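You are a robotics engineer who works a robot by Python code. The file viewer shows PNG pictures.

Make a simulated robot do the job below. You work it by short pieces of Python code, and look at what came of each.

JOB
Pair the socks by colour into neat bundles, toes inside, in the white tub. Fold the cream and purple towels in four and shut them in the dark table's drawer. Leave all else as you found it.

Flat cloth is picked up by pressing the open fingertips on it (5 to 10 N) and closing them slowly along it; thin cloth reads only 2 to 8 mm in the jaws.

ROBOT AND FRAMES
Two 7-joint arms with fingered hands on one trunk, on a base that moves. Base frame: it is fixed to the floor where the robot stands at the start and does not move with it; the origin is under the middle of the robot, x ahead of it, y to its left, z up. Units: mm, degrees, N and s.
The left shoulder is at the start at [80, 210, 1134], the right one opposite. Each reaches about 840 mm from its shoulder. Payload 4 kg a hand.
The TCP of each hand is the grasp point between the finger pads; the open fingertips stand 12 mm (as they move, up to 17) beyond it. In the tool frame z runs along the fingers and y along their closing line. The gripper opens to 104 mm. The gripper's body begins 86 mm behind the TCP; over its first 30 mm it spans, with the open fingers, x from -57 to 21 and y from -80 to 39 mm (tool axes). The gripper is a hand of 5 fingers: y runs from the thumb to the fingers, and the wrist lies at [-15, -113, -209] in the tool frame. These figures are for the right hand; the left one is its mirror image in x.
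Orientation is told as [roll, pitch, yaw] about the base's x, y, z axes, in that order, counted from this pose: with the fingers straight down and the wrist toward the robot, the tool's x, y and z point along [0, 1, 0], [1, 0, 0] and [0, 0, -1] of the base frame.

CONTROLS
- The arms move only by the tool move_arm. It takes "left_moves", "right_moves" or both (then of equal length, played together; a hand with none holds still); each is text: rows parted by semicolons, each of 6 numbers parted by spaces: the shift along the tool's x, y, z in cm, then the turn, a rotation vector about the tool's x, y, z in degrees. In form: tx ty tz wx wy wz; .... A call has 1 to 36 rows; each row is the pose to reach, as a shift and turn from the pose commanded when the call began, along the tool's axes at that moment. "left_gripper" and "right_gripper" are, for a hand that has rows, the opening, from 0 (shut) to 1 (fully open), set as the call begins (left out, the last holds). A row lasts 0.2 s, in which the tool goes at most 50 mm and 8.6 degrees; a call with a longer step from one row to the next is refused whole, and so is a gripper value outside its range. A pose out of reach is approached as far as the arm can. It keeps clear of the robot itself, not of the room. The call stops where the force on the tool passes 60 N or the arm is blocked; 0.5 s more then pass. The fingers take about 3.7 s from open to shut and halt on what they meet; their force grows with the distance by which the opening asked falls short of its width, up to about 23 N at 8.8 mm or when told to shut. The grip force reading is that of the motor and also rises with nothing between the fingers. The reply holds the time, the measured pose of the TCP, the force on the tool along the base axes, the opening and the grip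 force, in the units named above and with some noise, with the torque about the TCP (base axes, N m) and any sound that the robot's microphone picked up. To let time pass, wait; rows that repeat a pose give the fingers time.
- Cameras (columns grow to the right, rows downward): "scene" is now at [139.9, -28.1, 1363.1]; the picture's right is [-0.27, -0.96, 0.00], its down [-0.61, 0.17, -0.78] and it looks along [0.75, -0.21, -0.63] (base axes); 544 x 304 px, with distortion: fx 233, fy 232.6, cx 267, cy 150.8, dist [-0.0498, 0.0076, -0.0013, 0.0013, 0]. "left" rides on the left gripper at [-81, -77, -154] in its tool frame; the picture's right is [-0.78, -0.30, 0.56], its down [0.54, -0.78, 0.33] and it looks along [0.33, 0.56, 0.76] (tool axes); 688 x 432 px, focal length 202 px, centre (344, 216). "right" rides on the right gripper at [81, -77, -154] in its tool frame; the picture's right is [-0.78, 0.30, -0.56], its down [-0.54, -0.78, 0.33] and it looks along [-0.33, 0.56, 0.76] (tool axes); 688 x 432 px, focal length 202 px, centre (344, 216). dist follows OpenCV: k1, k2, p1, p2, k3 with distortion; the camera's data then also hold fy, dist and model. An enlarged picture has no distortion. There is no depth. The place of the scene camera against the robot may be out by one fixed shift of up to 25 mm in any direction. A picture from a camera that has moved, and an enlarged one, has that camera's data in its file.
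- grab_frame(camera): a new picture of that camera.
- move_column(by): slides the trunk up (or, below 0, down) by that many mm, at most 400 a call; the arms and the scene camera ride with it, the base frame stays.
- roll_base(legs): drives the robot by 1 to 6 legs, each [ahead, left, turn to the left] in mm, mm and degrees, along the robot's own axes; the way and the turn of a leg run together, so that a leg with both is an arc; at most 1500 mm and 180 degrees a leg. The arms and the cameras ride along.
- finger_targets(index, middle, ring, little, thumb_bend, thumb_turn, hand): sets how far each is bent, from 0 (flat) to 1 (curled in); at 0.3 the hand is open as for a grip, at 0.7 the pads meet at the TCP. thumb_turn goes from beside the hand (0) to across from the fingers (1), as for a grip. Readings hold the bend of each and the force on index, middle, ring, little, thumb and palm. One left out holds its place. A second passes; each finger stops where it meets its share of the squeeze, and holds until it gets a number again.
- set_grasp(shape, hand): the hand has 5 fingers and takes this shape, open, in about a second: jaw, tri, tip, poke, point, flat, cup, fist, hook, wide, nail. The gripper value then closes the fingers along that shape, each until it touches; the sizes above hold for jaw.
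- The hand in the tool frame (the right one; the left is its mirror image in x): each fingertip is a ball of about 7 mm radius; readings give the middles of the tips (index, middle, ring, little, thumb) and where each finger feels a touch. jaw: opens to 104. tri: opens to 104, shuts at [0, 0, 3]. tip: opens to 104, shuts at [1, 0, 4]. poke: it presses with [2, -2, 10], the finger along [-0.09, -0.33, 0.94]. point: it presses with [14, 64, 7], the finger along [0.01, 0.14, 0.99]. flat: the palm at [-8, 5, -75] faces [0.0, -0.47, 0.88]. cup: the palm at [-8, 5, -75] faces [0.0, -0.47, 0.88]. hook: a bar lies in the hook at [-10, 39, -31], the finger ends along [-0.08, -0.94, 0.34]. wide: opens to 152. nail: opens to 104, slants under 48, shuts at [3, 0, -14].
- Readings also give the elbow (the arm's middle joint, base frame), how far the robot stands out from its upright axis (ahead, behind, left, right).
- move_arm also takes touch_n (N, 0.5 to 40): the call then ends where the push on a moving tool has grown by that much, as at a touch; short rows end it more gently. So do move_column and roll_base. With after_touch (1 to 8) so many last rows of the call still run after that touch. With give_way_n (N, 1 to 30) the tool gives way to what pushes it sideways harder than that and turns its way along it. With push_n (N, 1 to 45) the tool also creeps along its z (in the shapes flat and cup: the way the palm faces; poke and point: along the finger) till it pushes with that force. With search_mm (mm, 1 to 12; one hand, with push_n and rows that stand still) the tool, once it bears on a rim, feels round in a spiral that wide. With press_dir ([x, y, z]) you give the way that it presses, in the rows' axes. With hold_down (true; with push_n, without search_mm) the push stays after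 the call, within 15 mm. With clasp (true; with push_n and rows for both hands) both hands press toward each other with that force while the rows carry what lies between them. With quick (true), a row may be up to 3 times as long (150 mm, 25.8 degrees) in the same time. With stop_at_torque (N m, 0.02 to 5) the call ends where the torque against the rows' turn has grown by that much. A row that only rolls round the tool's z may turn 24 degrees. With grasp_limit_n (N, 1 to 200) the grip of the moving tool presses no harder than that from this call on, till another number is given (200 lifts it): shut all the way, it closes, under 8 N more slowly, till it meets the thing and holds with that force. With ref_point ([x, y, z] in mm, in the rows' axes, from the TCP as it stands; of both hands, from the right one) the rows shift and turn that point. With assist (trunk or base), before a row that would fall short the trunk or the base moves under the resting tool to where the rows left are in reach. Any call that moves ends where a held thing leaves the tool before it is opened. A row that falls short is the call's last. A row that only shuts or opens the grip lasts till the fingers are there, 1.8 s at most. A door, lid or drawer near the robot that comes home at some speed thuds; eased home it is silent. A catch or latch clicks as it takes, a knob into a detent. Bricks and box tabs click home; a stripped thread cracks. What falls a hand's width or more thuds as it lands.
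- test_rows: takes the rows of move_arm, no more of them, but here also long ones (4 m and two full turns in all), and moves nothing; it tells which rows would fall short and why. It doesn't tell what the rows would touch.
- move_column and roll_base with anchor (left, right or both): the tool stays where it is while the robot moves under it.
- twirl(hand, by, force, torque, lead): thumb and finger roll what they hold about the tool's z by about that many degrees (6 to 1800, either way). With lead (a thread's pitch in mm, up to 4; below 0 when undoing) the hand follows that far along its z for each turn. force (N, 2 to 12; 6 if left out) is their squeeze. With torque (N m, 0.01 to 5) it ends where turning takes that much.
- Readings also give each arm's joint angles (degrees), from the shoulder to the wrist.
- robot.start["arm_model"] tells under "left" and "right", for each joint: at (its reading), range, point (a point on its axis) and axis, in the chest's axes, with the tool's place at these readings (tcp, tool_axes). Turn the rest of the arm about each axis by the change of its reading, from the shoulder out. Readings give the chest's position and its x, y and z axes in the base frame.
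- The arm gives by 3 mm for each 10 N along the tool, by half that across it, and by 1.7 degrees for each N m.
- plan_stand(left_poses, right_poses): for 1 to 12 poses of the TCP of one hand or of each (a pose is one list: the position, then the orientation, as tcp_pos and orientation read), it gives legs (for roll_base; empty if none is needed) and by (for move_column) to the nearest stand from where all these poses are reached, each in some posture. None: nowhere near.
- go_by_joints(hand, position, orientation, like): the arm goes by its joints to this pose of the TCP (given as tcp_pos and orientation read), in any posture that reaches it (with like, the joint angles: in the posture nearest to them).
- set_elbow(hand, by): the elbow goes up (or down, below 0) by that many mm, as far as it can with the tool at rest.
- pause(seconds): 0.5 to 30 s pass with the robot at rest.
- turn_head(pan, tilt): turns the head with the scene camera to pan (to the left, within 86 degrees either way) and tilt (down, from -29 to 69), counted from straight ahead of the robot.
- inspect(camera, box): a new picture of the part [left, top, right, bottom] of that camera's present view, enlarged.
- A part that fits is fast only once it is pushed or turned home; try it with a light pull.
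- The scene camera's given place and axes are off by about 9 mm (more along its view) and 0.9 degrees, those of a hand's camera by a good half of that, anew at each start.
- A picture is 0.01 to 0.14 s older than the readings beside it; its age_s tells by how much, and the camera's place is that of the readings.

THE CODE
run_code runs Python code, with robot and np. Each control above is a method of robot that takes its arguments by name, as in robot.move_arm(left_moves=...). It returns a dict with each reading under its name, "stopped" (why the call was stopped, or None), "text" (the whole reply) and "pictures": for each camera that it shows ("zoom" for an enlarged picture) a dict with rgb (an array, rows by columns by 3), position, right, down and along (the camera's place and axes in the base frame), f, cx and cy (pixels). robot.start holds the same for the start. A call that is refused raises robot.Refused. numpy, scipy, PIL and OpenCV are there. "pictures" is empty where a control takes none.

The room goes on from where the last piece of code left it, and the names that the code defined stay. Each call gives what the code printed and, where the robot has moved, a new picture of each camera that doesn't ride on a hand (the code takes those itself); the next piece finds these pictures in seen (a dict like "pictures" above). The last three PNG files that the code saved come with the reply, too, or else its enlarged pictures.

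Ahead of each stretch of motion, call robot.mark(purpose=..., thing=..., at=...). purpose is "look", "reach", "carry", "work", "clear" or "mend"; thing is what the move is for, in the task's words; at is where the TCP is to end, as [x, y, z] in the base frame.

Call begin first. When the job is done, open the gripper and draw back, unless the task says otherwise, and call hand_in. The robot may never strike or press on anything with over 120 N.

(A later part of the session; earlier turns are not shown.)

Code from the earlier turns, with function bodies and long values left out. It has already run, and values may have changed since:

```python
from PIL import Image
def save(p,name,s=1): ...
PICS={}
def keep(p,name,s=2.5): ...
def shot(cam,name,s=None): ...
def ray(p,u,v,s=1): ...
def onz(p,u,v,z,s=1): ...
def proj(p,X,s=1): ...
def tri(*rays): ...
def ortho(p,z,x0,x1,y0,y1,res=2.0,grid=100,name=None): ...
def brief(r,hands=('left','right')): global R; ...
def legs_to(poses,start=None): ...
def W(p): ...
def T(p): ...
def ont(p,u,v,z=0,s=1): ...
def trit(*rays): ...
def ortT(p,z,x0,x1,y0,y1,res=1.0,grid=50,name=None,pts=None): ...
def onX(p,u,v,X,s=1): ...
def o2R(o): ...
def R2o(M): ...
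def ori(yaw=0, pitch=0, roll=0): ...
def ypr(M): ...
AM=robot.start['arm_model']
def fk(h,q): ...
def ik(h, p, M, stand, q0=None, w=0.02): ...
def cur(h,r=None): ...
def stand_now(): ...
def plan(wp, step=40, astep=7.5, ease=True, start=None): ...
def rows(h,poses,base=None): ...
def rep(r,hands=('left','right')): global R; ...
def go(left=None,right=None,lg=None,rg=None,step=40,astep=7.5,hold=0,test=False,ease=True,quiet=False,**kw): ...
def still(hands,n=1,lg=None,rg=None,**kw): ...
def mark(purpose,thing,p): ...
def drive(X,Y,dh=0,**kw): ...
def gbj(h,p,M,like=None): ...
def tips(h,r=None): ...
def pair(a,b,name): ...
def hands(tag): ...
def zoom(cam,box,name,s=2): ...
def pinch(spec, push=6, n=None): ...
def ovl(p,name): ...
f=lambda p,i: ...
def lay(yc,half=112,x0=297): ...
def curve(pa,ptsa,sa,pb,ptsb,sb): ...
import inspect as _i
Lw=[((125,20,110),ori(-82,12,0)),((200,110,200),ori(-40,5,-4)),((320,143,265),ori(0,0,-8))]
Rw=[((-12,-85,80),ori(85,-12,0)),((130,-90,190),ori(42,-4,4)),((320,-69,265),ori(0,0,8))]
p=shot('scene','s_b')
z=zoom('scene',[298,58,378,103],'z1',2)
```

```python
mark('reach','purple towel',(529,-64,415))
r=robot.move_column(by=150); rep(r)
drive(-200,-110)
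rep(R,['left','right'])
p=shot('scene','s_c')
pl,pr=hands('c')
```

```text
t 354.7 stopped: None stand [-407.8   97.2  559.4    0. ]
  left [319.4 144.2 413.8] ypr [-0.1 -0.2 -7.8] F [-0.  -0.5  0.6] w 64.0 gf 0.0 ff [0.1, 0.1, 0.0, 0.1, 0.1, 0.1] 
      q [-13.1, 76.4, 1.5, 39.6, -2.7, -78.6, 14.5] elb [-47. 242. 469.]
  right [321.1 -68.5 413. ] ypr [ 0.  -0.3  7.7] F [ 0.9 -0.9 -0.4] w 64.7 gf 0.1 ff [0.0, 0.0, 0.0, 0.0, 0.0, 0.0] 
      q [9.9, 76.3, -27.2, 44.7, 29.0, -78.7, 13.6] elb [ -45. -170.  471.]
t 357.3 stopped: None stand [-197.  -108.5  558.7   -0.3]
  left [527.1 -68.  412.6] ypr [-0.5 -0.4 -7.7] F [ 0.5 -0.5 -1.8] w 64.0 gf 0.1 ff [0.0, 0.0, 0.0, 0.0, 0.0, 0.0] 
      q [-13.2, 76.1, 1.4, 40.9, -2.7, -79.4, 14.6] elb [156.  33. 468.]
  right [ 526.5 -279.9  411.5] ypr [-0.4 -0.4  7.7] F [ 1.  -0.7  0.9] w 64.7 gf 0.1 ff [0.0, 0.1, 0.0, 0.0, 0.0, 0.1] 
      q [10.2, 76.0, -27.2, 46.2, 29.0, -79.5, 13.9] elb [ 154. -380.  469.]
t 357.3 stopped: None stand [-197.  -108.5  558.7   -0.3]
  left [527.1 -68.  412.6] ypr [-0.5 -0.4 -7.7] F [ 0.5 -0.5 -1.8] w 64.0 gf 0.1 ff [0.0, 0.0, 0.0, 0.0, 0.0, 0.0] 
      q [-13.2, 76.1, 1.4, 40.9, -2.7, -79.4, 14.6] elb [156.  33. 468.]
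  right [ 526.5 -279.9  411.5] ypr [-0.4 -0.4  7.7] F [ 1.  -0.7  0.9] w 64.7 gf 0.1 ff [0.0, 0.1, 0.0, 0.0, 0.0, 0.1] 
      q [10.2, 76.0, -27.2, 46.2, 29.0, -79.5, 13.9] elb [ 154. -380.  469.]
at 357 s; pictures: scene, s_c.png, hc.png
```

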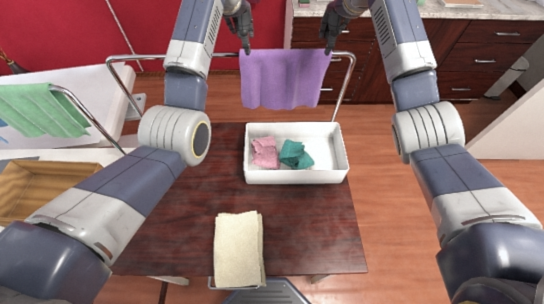

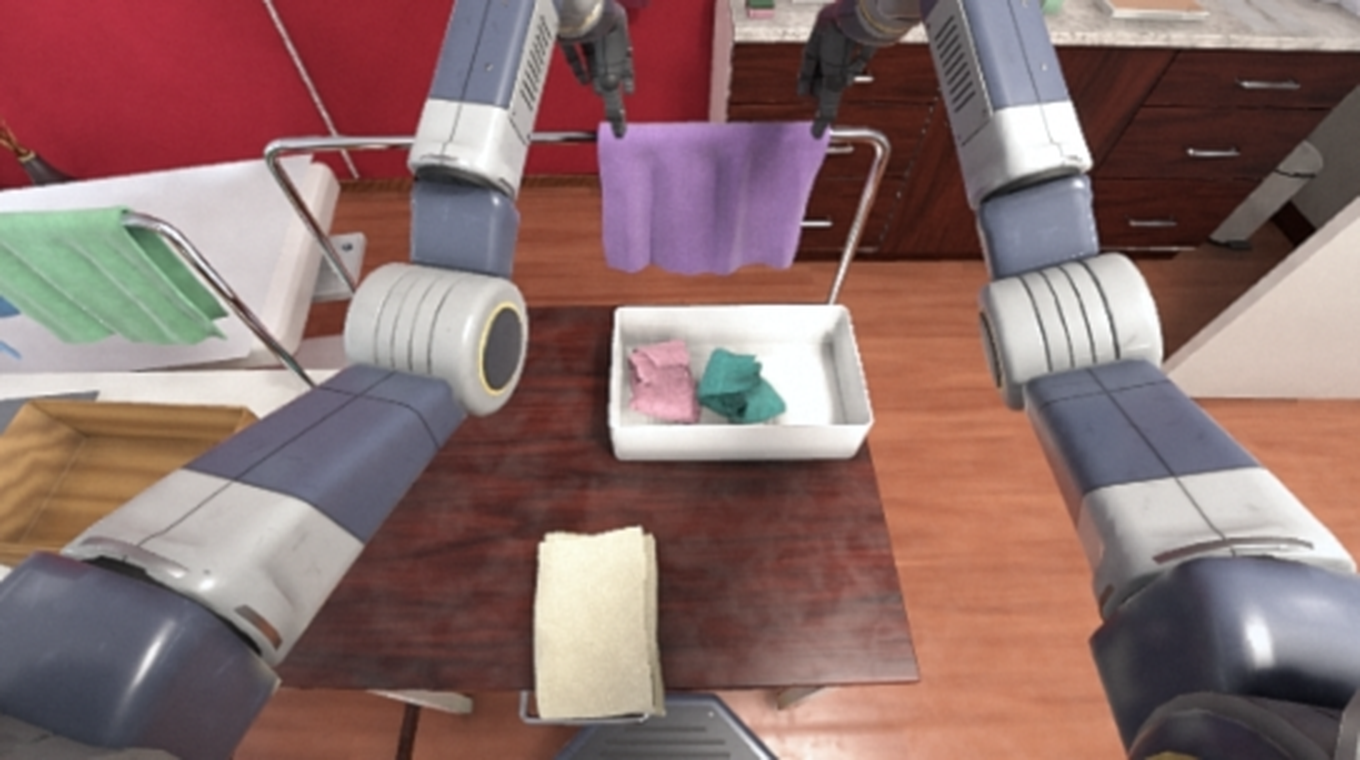

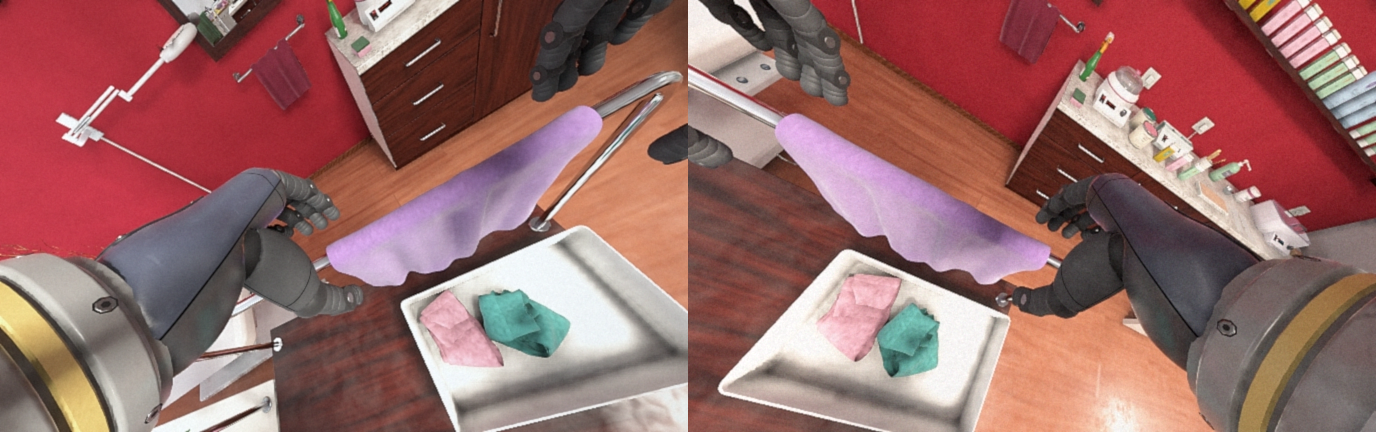

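```python
zs=zoom('scene',[240,125,330,176],'z1',2)
zl=zoom('left',[405,270,585,383],'z2',1.4)
zr=zoom('right',[100,262,280,385],'z3',1.4)
pair(Image.open('z2.png'),Image.open('z3.png'),'z4.png')
a=ortT(pl,362,490,620,-400,30,res=0.5,grid=25); b=ortT(pr,362,490,620,-400,30,res=0.5,grid=25); c=ortT(p,362,490,620,-400,30,res=0.5,grid=25)
im=Image.new('RGB',(a.width,a.height*3)); 
for i,x in enumerate((a,b,c)): im.paste(x,(0,i*a.height))
im.save('o1.png'); Image.open('z1.png').save('z1.png')
```

```text
at 357 s; pictures: z4.png, o1.png, z1.png
```

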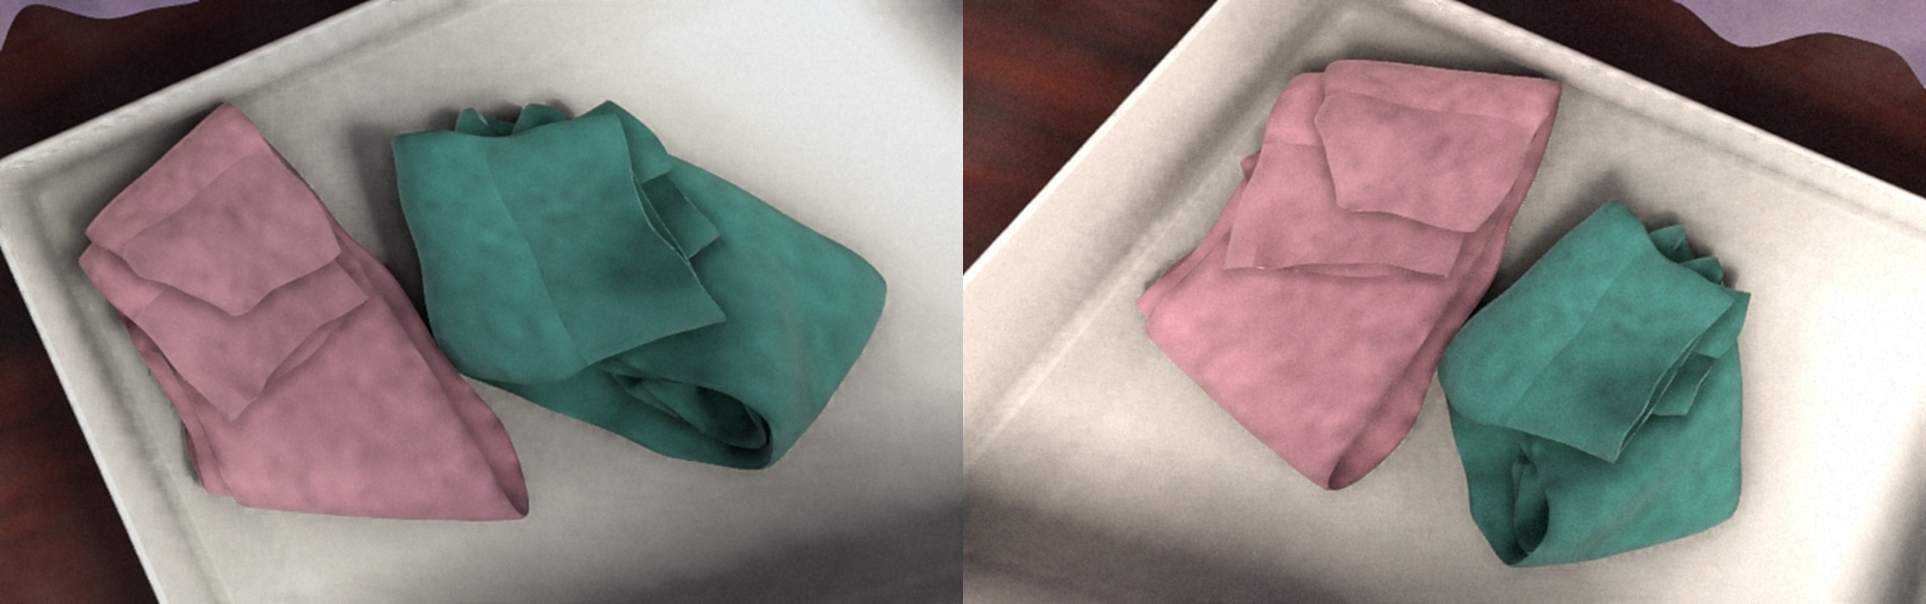

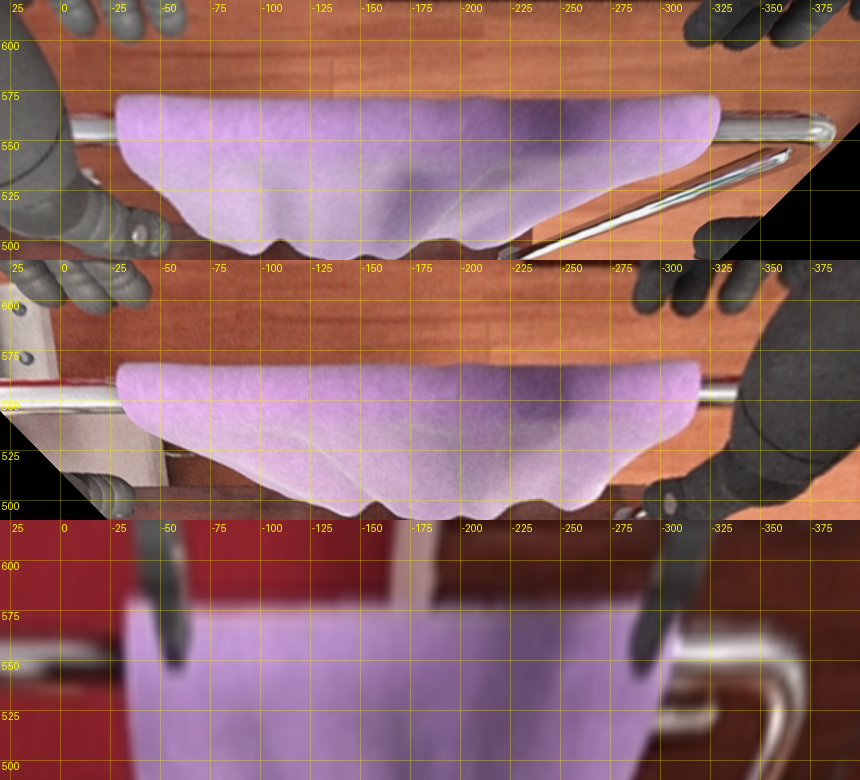

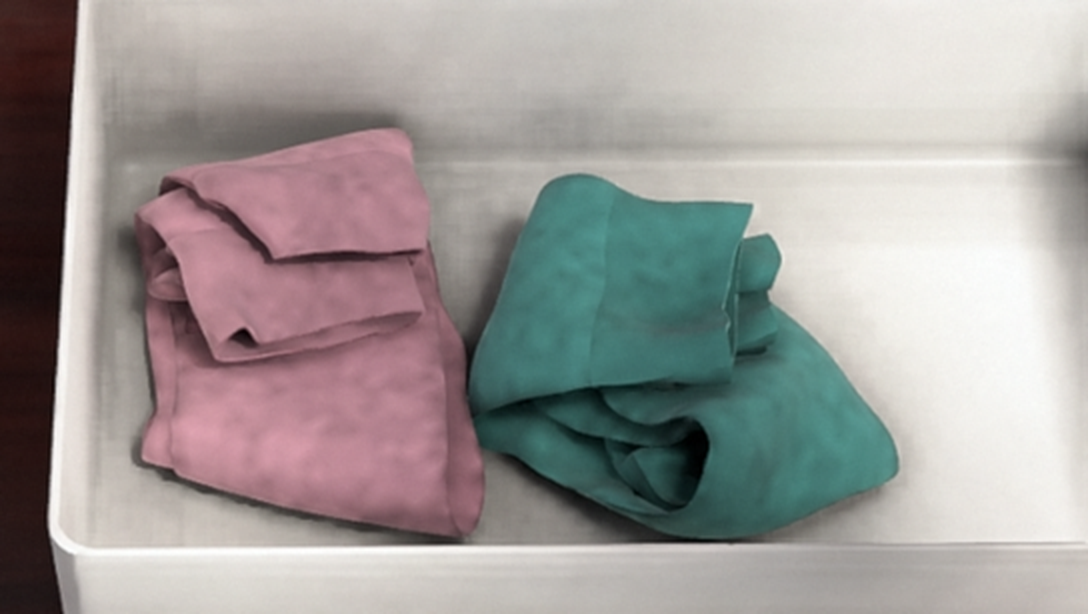

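```python
mark('reach','purple towel',(550,-66,358))
go(left=[((549,-66,402),ori(0,0,-8)),((550,-66,358),ori(0,0,-8))],right=[((549,-282,402),ori(0,0,8)),((550,-282,358),ori(0,0,8))],step=14)
pl,pr=hands('d')
print(tips('left').round(),tips('right').round())
```

```text
t 360.0 stopped: None stand [-198.3 -107.7  558.7   -0.3]
  left [546.1 -65.4 360.5] ypr [-0.1  0.1 -8.2] F [-0.7  0.2  0.1] w 64.0 gf 0.1 ff [0.1, 0.1, 0.0, 0.1, 0.0, 0.1] 
      q [-12.6, 74.0, 1.7, 33.8, -2.5, -69.7, 14.7] elb [154.  38. 457.]
  right [ 546.  -280.5  360.5] ypr [ 0.  -0.   7.8] F [ 0.3 -1.   0.9] w 64.7 gf 0.1 ff [0.0, 0.1, 0.0, 0.0, 0.0, 0.1] 
      q [8.7, 73.6, -26.8, 38.8, 28.4, -70.5, 10.8] elb [ 152. -371.  457.]
  >> left joints allow a turn about the tool's z of: [40.0, -30.0] | right joints allow a turn about the tool's z of: [50.0, -40.0]
[[586. -72. 358.]
 [584. -56. 355.]
 [587. -38. 357.]
 [589. -22. 367.]
 [506. -66. 357.]] [[ 586. -274.  357.]
 [ 586. -291.  355.]
 [ 587. -307.  355.]
 [ 588. -325.  367.]
 [ 506. -280.  357.]]
at 360 s; pictures: scene, hd.png
```

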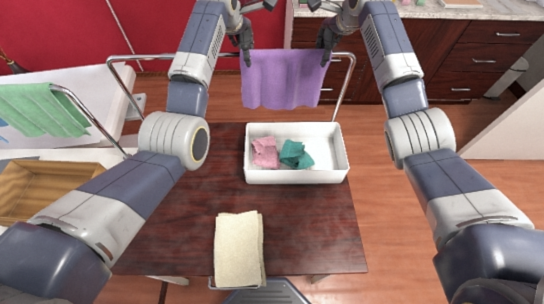

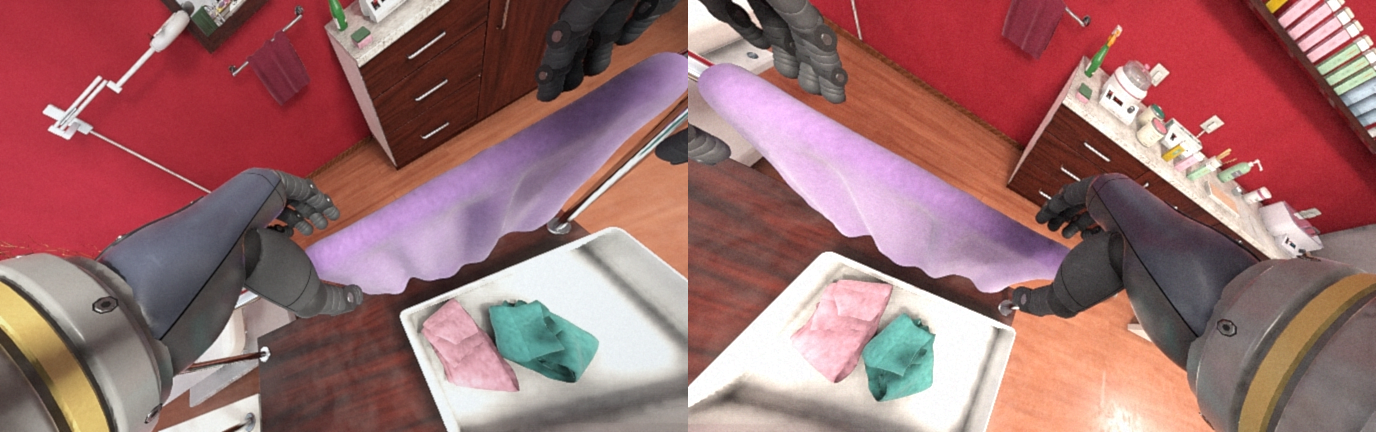

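```python
ims=[]
for k in ('lc','ld','rc','rd'):
    ims.append(ortT(PICS[k],362,500,610,-400,30,res=0.5,grid=25,pts=list(tips('left'))+list(tips('right'))))
im=Image.new('RGB',(ims[0].width,ims[0].height*4))
for i,x in enumerate(ims): im.paste(x,(0,i*x.height))
im.save('o1.png')
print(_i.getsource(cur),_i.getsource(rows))
```

```text
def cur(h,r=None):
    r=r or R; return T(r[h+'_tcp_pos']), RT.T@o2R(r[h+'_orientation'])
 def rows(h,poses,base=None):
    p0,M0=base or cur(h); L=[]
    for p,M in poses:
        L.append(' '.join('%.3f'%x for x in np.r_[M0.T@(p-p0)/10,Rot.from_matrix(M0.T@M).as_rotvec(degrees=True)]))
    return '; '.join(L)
at 360 s; pictures: o1.png
```

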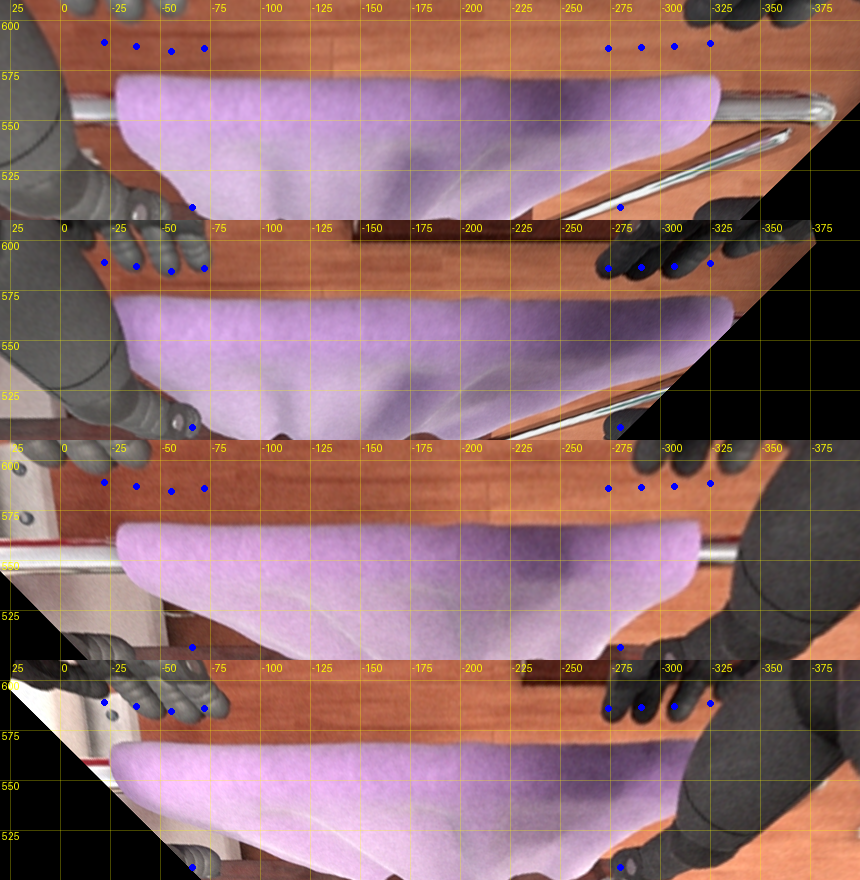

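```python
a={}
for h in ('left','right'):
    p0,M=cur(h); a[h+'_moves']=rows(h,[(p0+np.array([4.5,0,-2.5])*min(1,(i+1)/3),M) for i in range(10)]); a[h+'_gripper']=0
r=robot.move_arm(grasp_limit_n=8,**a); rep(r,['left','right'])
mark('carry','purple towel',(550,-66,392))
a={}
for h in ('left','right'):
    p0,M=cur(h); a[h+'_moves']=rows(h,[(p0+np.array([0,0,1.3*(i+1)]),M) for i in range(26)])
r=robot.move_arm(grasp_limit_n=12,**a); rep(r,['left','right'])
pl,pr=hands('e')
z=zoom('scene',[225,20,355,120],'z1',2)
```

```text
t 362.5 stopped: None stand [-195.5 -107.7  558.7   -0.3]
  left [553.7 -64.7 358.5] ypr [-0.1  0.1 -8.2] F [3.5 0.9 2.3] w 11.3 gf 3.0 ff [0.1, 0.0, 0.1, 0.1, 0.0, 0.0] 
      q [-12.4, 75.2, 1.7, 31.3, -2.4, -68.3, 14.5] elb [156.  38. 463.]
  right [ 553.9 -280.2  358.1] ypr [ 0.2 -0.   7.7] F [ 5.  -0.8  2.1] w 9.8 gf 6.6 ff [0.0, 0.0, 0.0, 0.6, 0.0, 0.0] 
      q [8.1, 74.6, -26.6, 36.2, 28.6, -69.1, 9.8] elb [ 155. -369.  462.]
  >> left joints allow a turn about the tool's z of: [40.0, -30.0] | right joints allow a turn about the tool's z of: [50.0, -30.0]
t 368.5 stopped: None stand [-197.8 -107.7  558.7   -0.3]
  left [550.8 -65.3 391.8] ypr [-0.1 -0.  -8.2] F [ 0.6  0.2 -1.3] w 2.0 gf 11.7 ff [0.1, 0.1, 0.0, 0.0, 0.0, 0.0] 
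      q [-12.4, 78.8, 1.7, 30.7, -2.5, -71.4, 14.6] elb [161.  37. 481.]
  right [ 551.1 -280.6  391.8] ypr [ 0.  -0.   7.8] F [-0.  -0.1 -0.1] w 0.0 gf 11.9 ff [0.0, 0.0, 0.0, 0.0, 0.0, 0.0] 
      q [7.8, 78.1, -25.9, 35.8, 28.8, -72.4, 10.1] elb [ 160. -368.  479.]
  >> left joints allow a turn about the tool's z of: [40.0, -30.0] | right joints allow a turn about the tool's z of: [50.0, -30.0]
at 369 s; pictures: scene, he.png, z1.png
```

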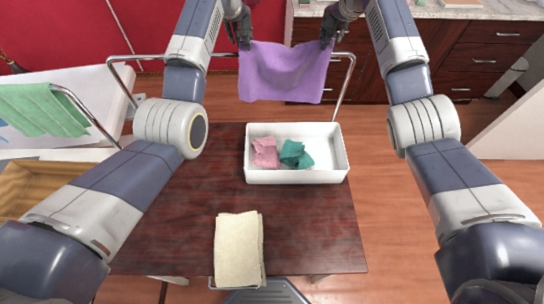

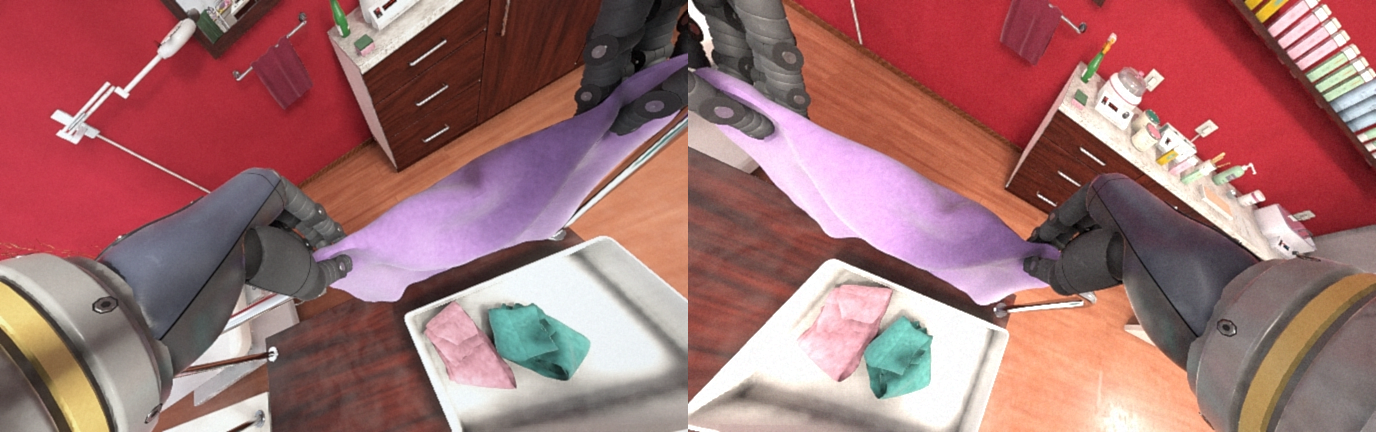

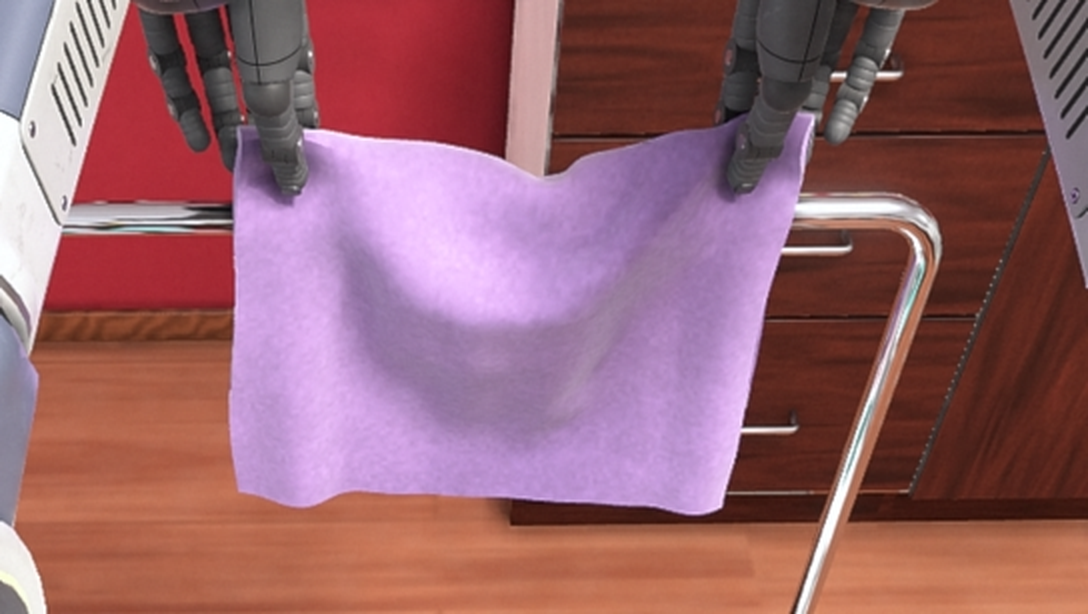

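```python
mark('carry','purple towel',(505,-60,565))
go(left=[((548,-61,430),ori(0,2,-8)),((535,-60,520),ori(0,10,-8)),((505,-60,565),ori(0,15,-8))],
   right=[((548,-285,430),ori(0,2,8)),((535,-286,520),ori(0,10,8)),((505,-286,565),ori(0,15,8))],step=20,grasp_limit_n=200)
pl,pr=hands('f')
p=shot('scene','s_d',2)
```

```text
t 372.2 stopped: None stand [-198.2 -107.7  559.1   -0.3]
  left [504.9 -60.1 564.9] ypr [ 0.  14.9 -8. ] F [ 0.  -1.   0.2] w 0.0 gf 22.8 ff [0.0, 0.1, 0.1, 0.0, 0.0, 0.0] 
      q [-13.6, 81.4, -0.6, 58.1, -4.5, -87.0, 14.1] elb [163.  31. 495.]
  right [ 504.3 -286.6  564.7] ypr [ 0.1 14.9  8.3] F [-0.3 -0.1 -1.4] w 0.0 gf 23.3 ff [0.1, 0.0, 0.0, 0.0, 0.0, 0.0] 
      q [14.0, 82.7, -23.8, 61.8, 29.4, -85.4, 16.2] elb [ 159. -399.  503.]
  >> left joints allow a turn about the tool's z of: [80.0, -60.0] | right joints allow a turn about the tool's z of: [80.0, -70.0]
at 375 s; pictures: scene, hf.png, s_d.png
```

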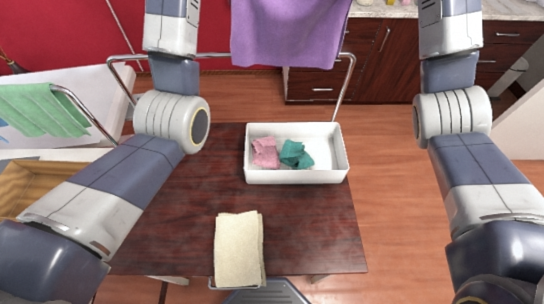

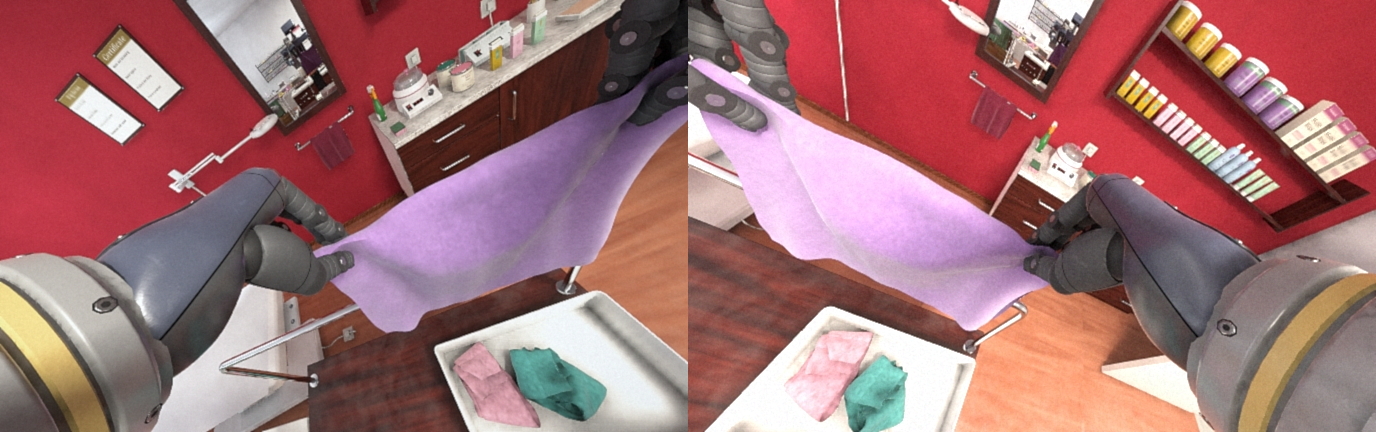

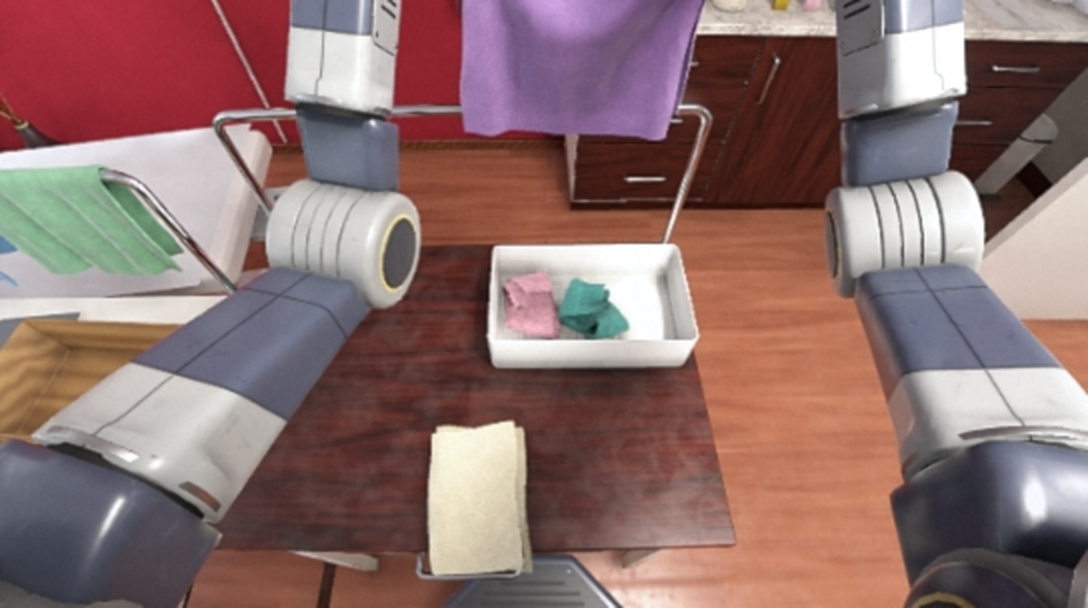

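```python
mark('carry','purple towel',(295,208,415))
drive(-408,158)
r=robot.move_column(by=-150); rep(r)
p=shot('scene','s_e',2)
pl,pr=hands('g')
z=zoom('scene',[170,0,340,96],'z1',2)
```

```text
t 377.9 stopped: None stand [-406.   154.4  559.8    0.7]
  left [299.1 215.8 568.4] ypr [ 1.1 15.1 -8.1] F [-0.4  0.5 -2.4] w 0.0 gf 23.0 ff [0.0, 0.1, 0.1, 0.0, 0.1, 0.1] 
      q [-13.6, 81.7, -0.5, 57.1, -4.5, -86.5, 14.1] elb [-39. 300. 496.]
  right [303.7 -10.8 567.7] ypr [ 1.2 15.3  8.1] F [-0.6 -0.5  0.4] w 0.0 gf 23.1 ff [0.1, 0.0, 0.0, 0.0, 0.0, 0.0] 
      q [13.8, 82.8, -24.0, 60.9, 29.3, -84.6, 15.9] elb [ -35. -131.  504.]
t 380.8 stopped: None stand [-405.   153.7  410.8    0.7]
  left [299.8 214.9 418.5] ypr [ 1.1 15.1 -8. ] F [-1.2  0.4  0.8] w 0.0 gf 23.2 ff [0.0, 0.0, 0.0, 0.0, 0.1, 0.0] 
      q [-13.5, 81.6, -0.7, 57.3, -4.3, -86.5, 14.2] elb [-39. 300. 347.]
  right [304.2 -11.9 418.1] ypr [ 1.2 15.2  8.2] F [ 0.9 -0.4 -0.7] w 0.0 gf 23.2 ff [0.1, 0.0, 0.0, 0.0, 0.0, 0.0] 
      q [13.9, 82.7, -23.9, 61.0, 29.2, -84.7, 15.8] elb [ -35. -131.  354.]
at 382 s; pictures: scene, s_e.png, hg.png, z1.png
```

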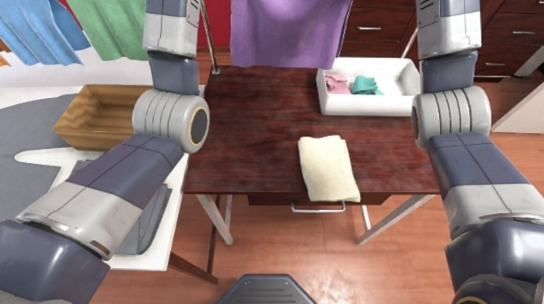

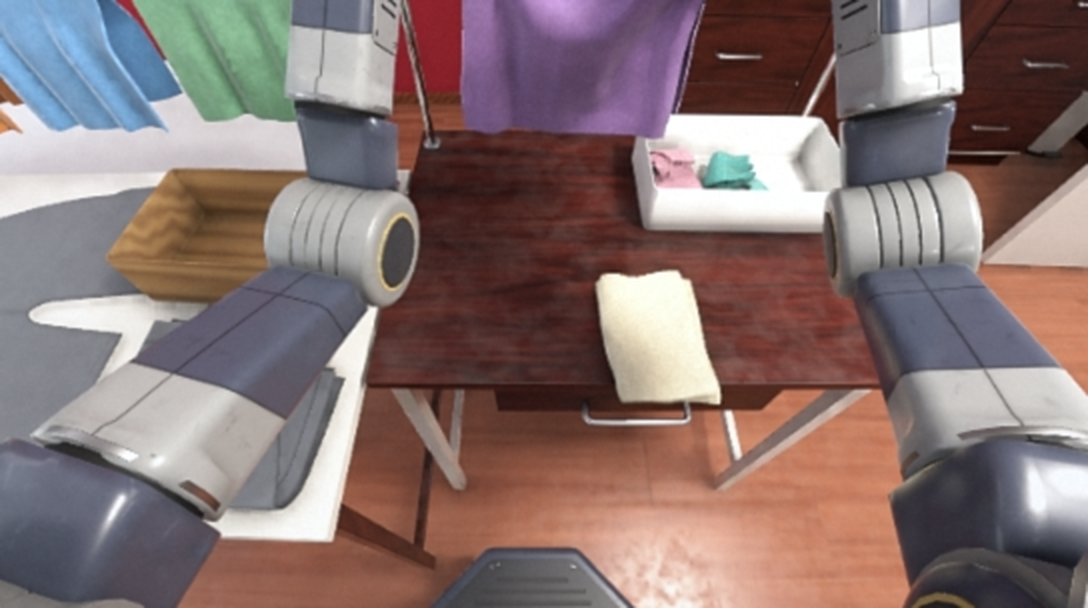

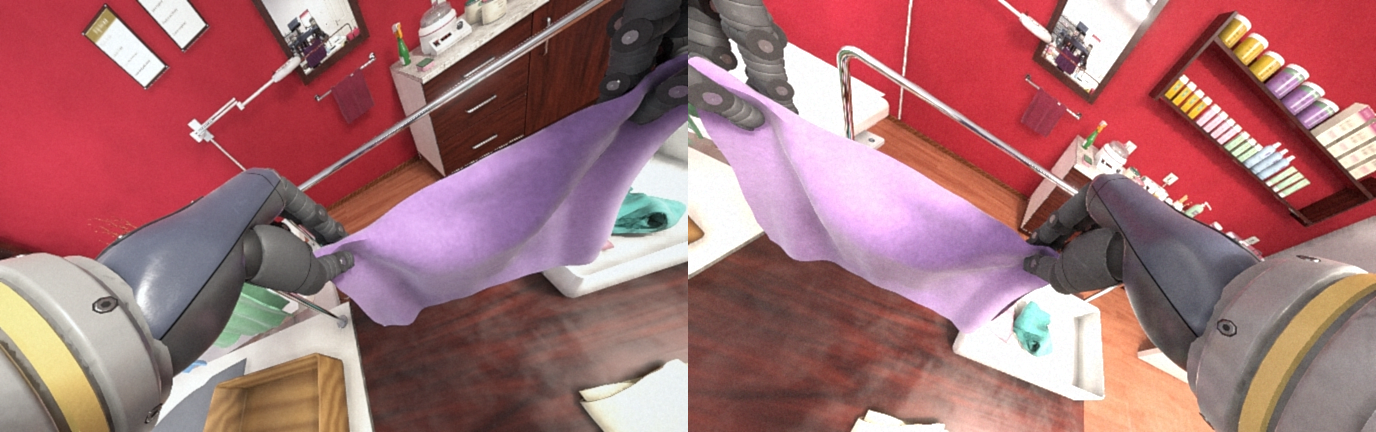

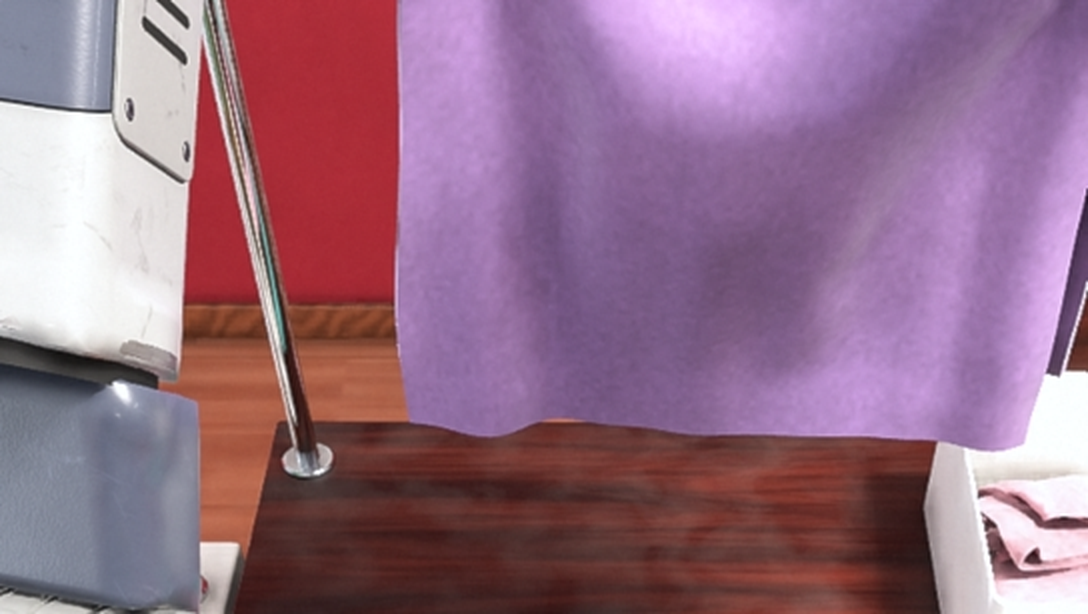

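```python
ortT(p,0,-80,330,-130,500,res=0.7,grid=50,name='o1.png',s=None) if False else None
p=PICS['s_e']
ortT(p,0,-80,330,-130,500,res=0.7,grid=50,name='o1.png')
Lw,Rw=lay(232,115.5)
pl_=go(Lw,Rw,step=22,test=True)
for h,w in (('left',Lw),('right',Rw)):
    q,e,pts=ik(h,w[-1][0],w[-1][1],stand_now(),R[h+'_joint angles']); print(h,q.round(),round(e,1),pts.round())
```

```text
31 rows: every row is in reach
left fingertips at the last pose, as now bent (base frame): [[1111.0, -382.0, 817.0], [1114.0, -395.0, 814.0], [1121.0, -417.0, 815.0], [1125.0, -433.0, 823.0], [1127.0, -386.0, 810.0]]
right fingertips at the last pose, as now bent (base frame): [[1097.0, -168.0, 816.0], [1095.0, -151.0, 813.0], [1097.0, -133.0, 815.0], [1100.0, -117.0, 823.0], [1109.0, -161.0, 810.0]]
left [-23. -34.  17. 114.  13. -16.   5.] 0.0 [[-327.  362.  481.]
 [-327.  362.  411.]
 [-374.  382.  337.]
 [-500.  427.  174.]
 [-403.  413.  179.]
 [-202.  391.  149.]
 [-139.  384.  120.]]
right [ -3. -25. -28. 109. -56. -31.  58.] 0.1 [[-322.  -58.  480.]
 [-322.  -58.  410.]
 [-359.  -60.  328.]
 [-463.  -77.  146.]
 [-378.  -31.  160.]
 [-202.   73.  149.]
 [-139.   80.  120.]]
at 382 s; pictures: scene, o1.png
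```

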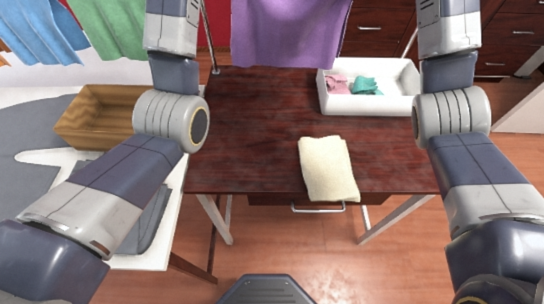

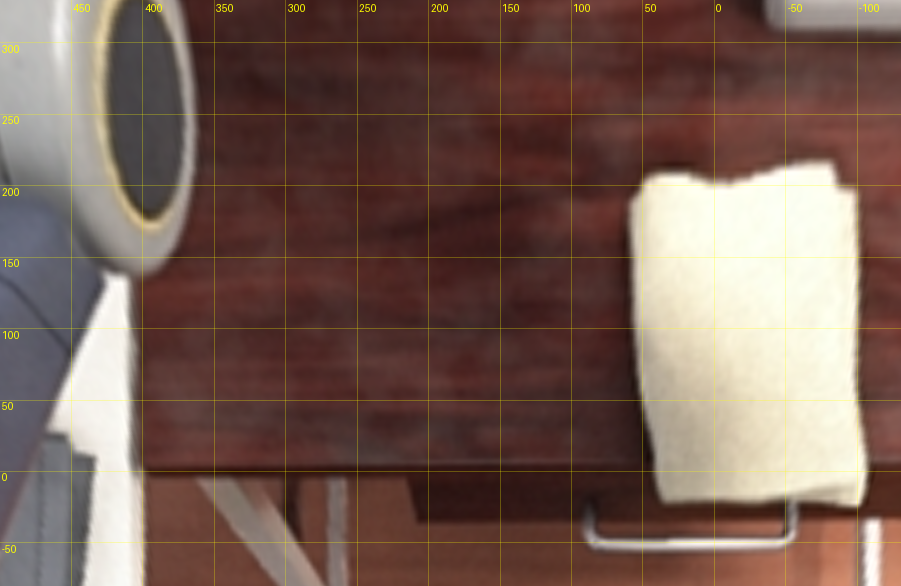

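```python
mark('carry','purple towel',(-6,347,21))
go(Lw,Rw,step=22)
p=shot('scene','s_f',2)
pl,pr=hands('h')
ortT(p,6,-80,330,-130,500,res=0.7,grid=50,name='o1.png')
```

```text
t 389.0 stopped: None stand [-407.8  154.3  409.3    0.7]
  left [ -5.4 347.9  20.8] ypr [-0.1 27.9 -7.9] F [-0.5  0.8  1.8] w 0.0 gf 23.0 ff [0.0, 0.0, 0.0, 0.1, 0.1, 0.1] 
      q [-6.8, -31.4, 9.4, 114.4, 30.4, -20.4, -20.4] elb [-498.  380.  163.]
  right [ -5.1 116.9  21.1] ypr [-0.1 28.1  7.9] F [1.4 0.2 2.5] w 0.0 gf 23.0 ff [0.0, 0.0, 0.0, 0.0, 0.1, 0.0] 
      q [20.3, -32.0, -39.1, 109.0, -46.9, -20.7, 37.8] elb [-487.  -10.  163.]
  >> left joints allow a turn about the tool's z of: [40.0, -10.0] | right joints allow a turn about the tool's z of: [0.0, -100.0]
at 389 s; pictures: scene, s_f.png, hh.png, o1.png
```

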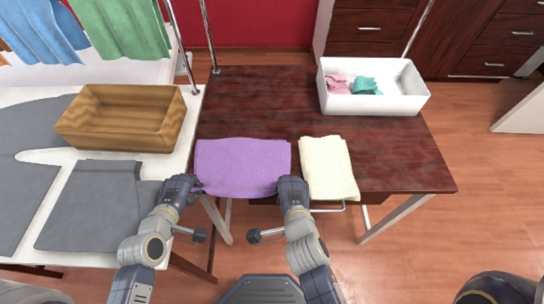

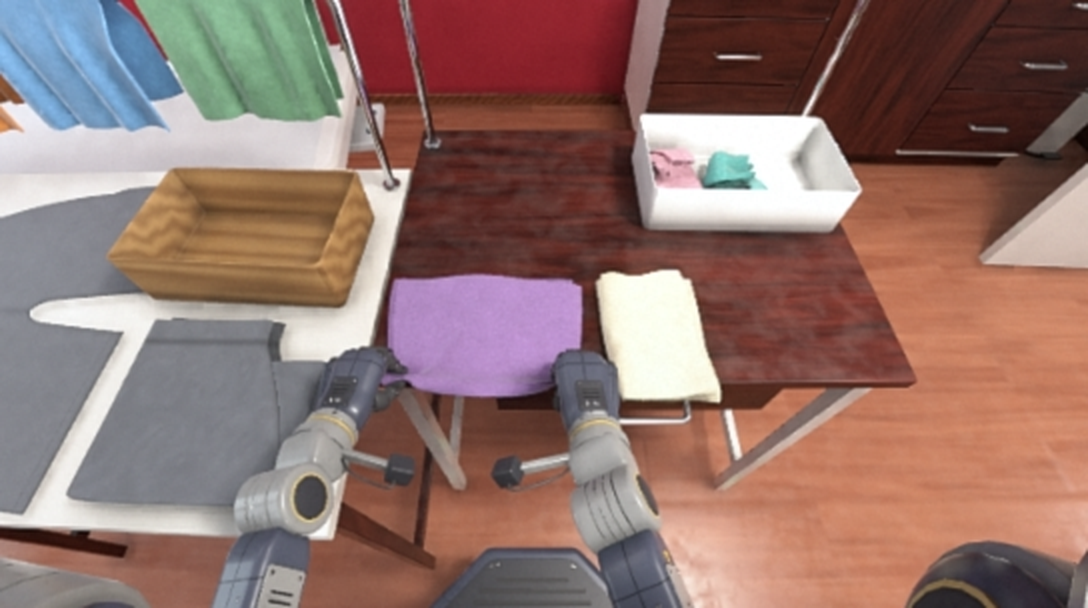

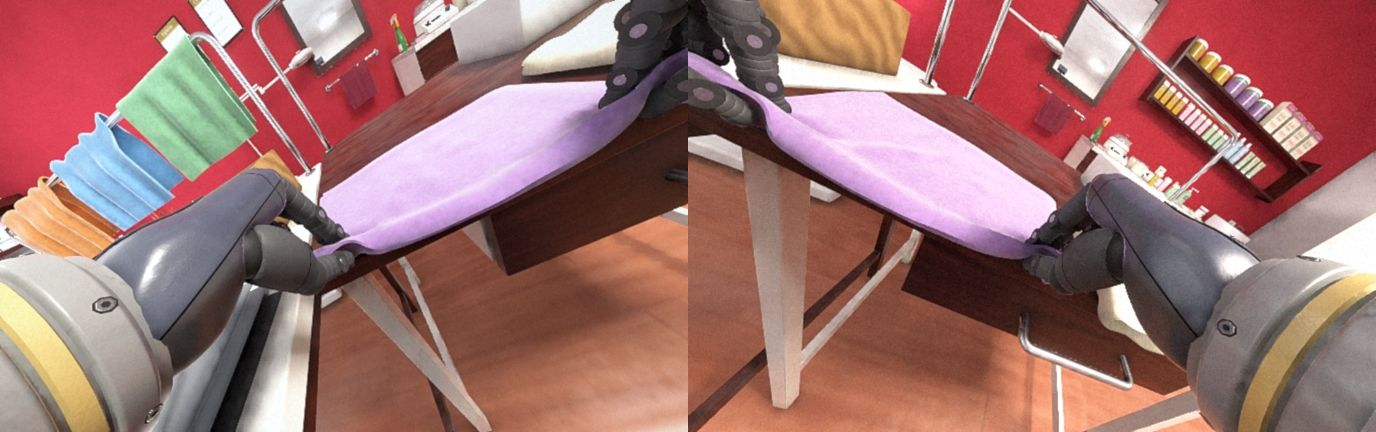

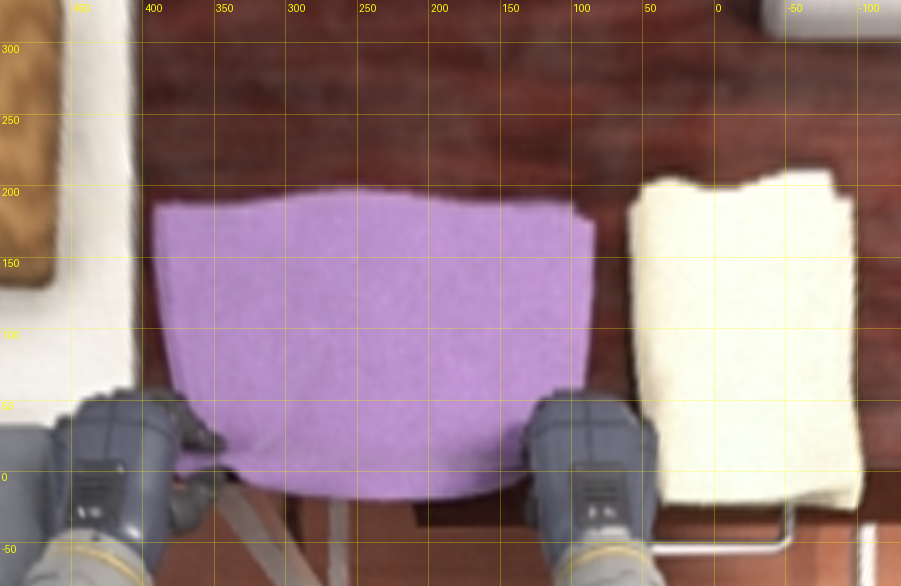

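```python
print(np.array(AM['left']['range']).round().tolist()); print(np.array(AM['right']['range']).round().tolist())
st=stand_now()
def chk(h,seq,q0):
    q=q0
    for p_,M in seq:
        q,e,pts=ik(h,p_,M,st,q); print(h,np.round(p_),np.round(ypr(M)),q.round(),round(e,1),'elb',pts[3].round(),'wr',pts[5].round())
ql=[-14.1, 43.7, -4.7, 53.3, 38.3, -84.8, -71.4]; qr=[22.0, 19.5, -22.2, 99.3, 32.4, -114.0, -76.7]
print('toward -Y')
chk('left',[((145,345,20),ori(-90,2,0)),((145,240,85),ori(-90,-20,0)),((145,147,45),ori(-90,-45,0)),((145,80,70),ori(-90,-45,0))],ql)
chk('right',[((17,345,20),ori(90,2,0)),((17,240,85),ori(90,20,0)),((17,147,45),ori(90,45,0)),((17,80,70),ori(90,45,0))],qr)
print('toward +Y')
chk('left',[((145,120,20),ori(-90,2,0)),((145,230,85),ori(-90,20,0)),((145,320,45),ori(-90,45,0)),((145,380,70),ori(-90,45,0))],ql)
chk('right',[((17,120,20),ori(90,2,0)),((17,230,85),ori(90,-20,0)),((17,320,45),ori(90,-45,0)),((17,380,70),ori(90,-45,0))],qr)
```

```text
[[-107.0, 107.0], [-66.0, 124.0], [-147.0, 147.0], [2.0, 147.0], [-164.0, 164.0], [-115.0, 115.0], [-172.0, 172.0]]
[[-107.0, 107.0], [-66.0, 124.0], [-147.0, 147.0], [2.0, 147.0], [-164.0, 164.0], [-115.0, 115.0], [-172.0, 172.0]]
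toward -Y
left [145 345  20] [-90.   2.   0.] [  12.   46.   -1.   47.   40. -100.  -97.] 0.0 elb [-132.  407.  187.] wr [160. 466. 225.]
left [145 240  85] [-90. -20.   0.] [  -5.   51.  -11.   58.   26. -103.  -71.] 0.0 elb [-108.  349.  206.] wr [160. 275. 320.]
left [145 147  45] [-90. -45.   0.] [-27.  67. -22.  22.  14. -91. -56.] 0.0 elb [-85. 253. 273.] wr [160.  79. 273.]
left [145  80  70] [-90. -45.   0.] [-35.  77. -21.   5.  15. -85. -53.] 9.4 elb [-88. 205. 325.] wr [148.  21. 301.]
right [ 17 345  20] [90.  2.  0.] [-25.  38. -22.  63.  41. -71. -47.] 0.0 elb [-169.   10.  160.] wr [ 32. 224. 225.]
right [ 17 240  85] [90. 20.  0.] [ -9.  23. -12.  86.  56. -83. -62.] 0.0 elb [-224.  -44.  125.] wr [ 32.  62. 243.]
right [ 17 147  45] [90. 45.  0.] [  4.  15.   1.  71.  81. -94. -94.] 0.0 elb [-268.  -59.  113.] wr [ 32. -81. 113.]
right [17 80 70] [90. 45.  0.] [  12.   17.    4.   74.   80. -105.  -92.] 0.0 elb [-257.  -68.  116.] wr [  32. -148.  138.]
toward +Y
left [145 120  20] [-90.   2.   0.] [-13.  47.  -4.  46.  40. -83. -76.] 0.0 elb [-128.  320.  190.] wr [160. 241. 225.]
left [145 230  85] [-90.  20.   0.] [   2.   45.    6.   53.   54. -100.  -87.] 0.0 elb [-132.  370.  183.] wr [160. 408. 243.]
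left [145 320  45] [-90.  45.  -0.] [  19.   58.   13.    5.   61. -104. -121.] 2.6 elb [-99. 443. 234.] wr [157. 547. 115.]
left [145 380  70] [-90.  45.  -0.] [  25.   61.   12.    5.   59. -109. -120.] 9.0 elb [-100.  472.  248.] wr [149. 605. 145.]
right [ 17 120  20] [90.  2.  0.] [  9.  20. -22.  88.  45. -94. -68.] 0.0 elb [-240.  -76.  121.] wr [ 32.  -1. 225.]
right [ 17 230  85] [ 90. -20.   0.] [ -16.   43.  -30.   77.   33. -101.  -38.] 0.0 elb [-137.  -10.  178.] wr [ 32. 195. 320.]
right [ 17 320  45] [ 90. -45.  -0.] [-45.  69. -35.  19.  28. -91. -33.] 0.0 elb [-125.  132.  285.] wr [ 32. 388. 273.]
right [ 17 380  70] [ 90. -45.  -0.] [-53.  78. -33.   5.  28. -85. -34.] 19.2 elb [-143.  169.  329.] wr [ 15. 424. 304.]
at 389 s; pictures: none, as the robot has not moved
```

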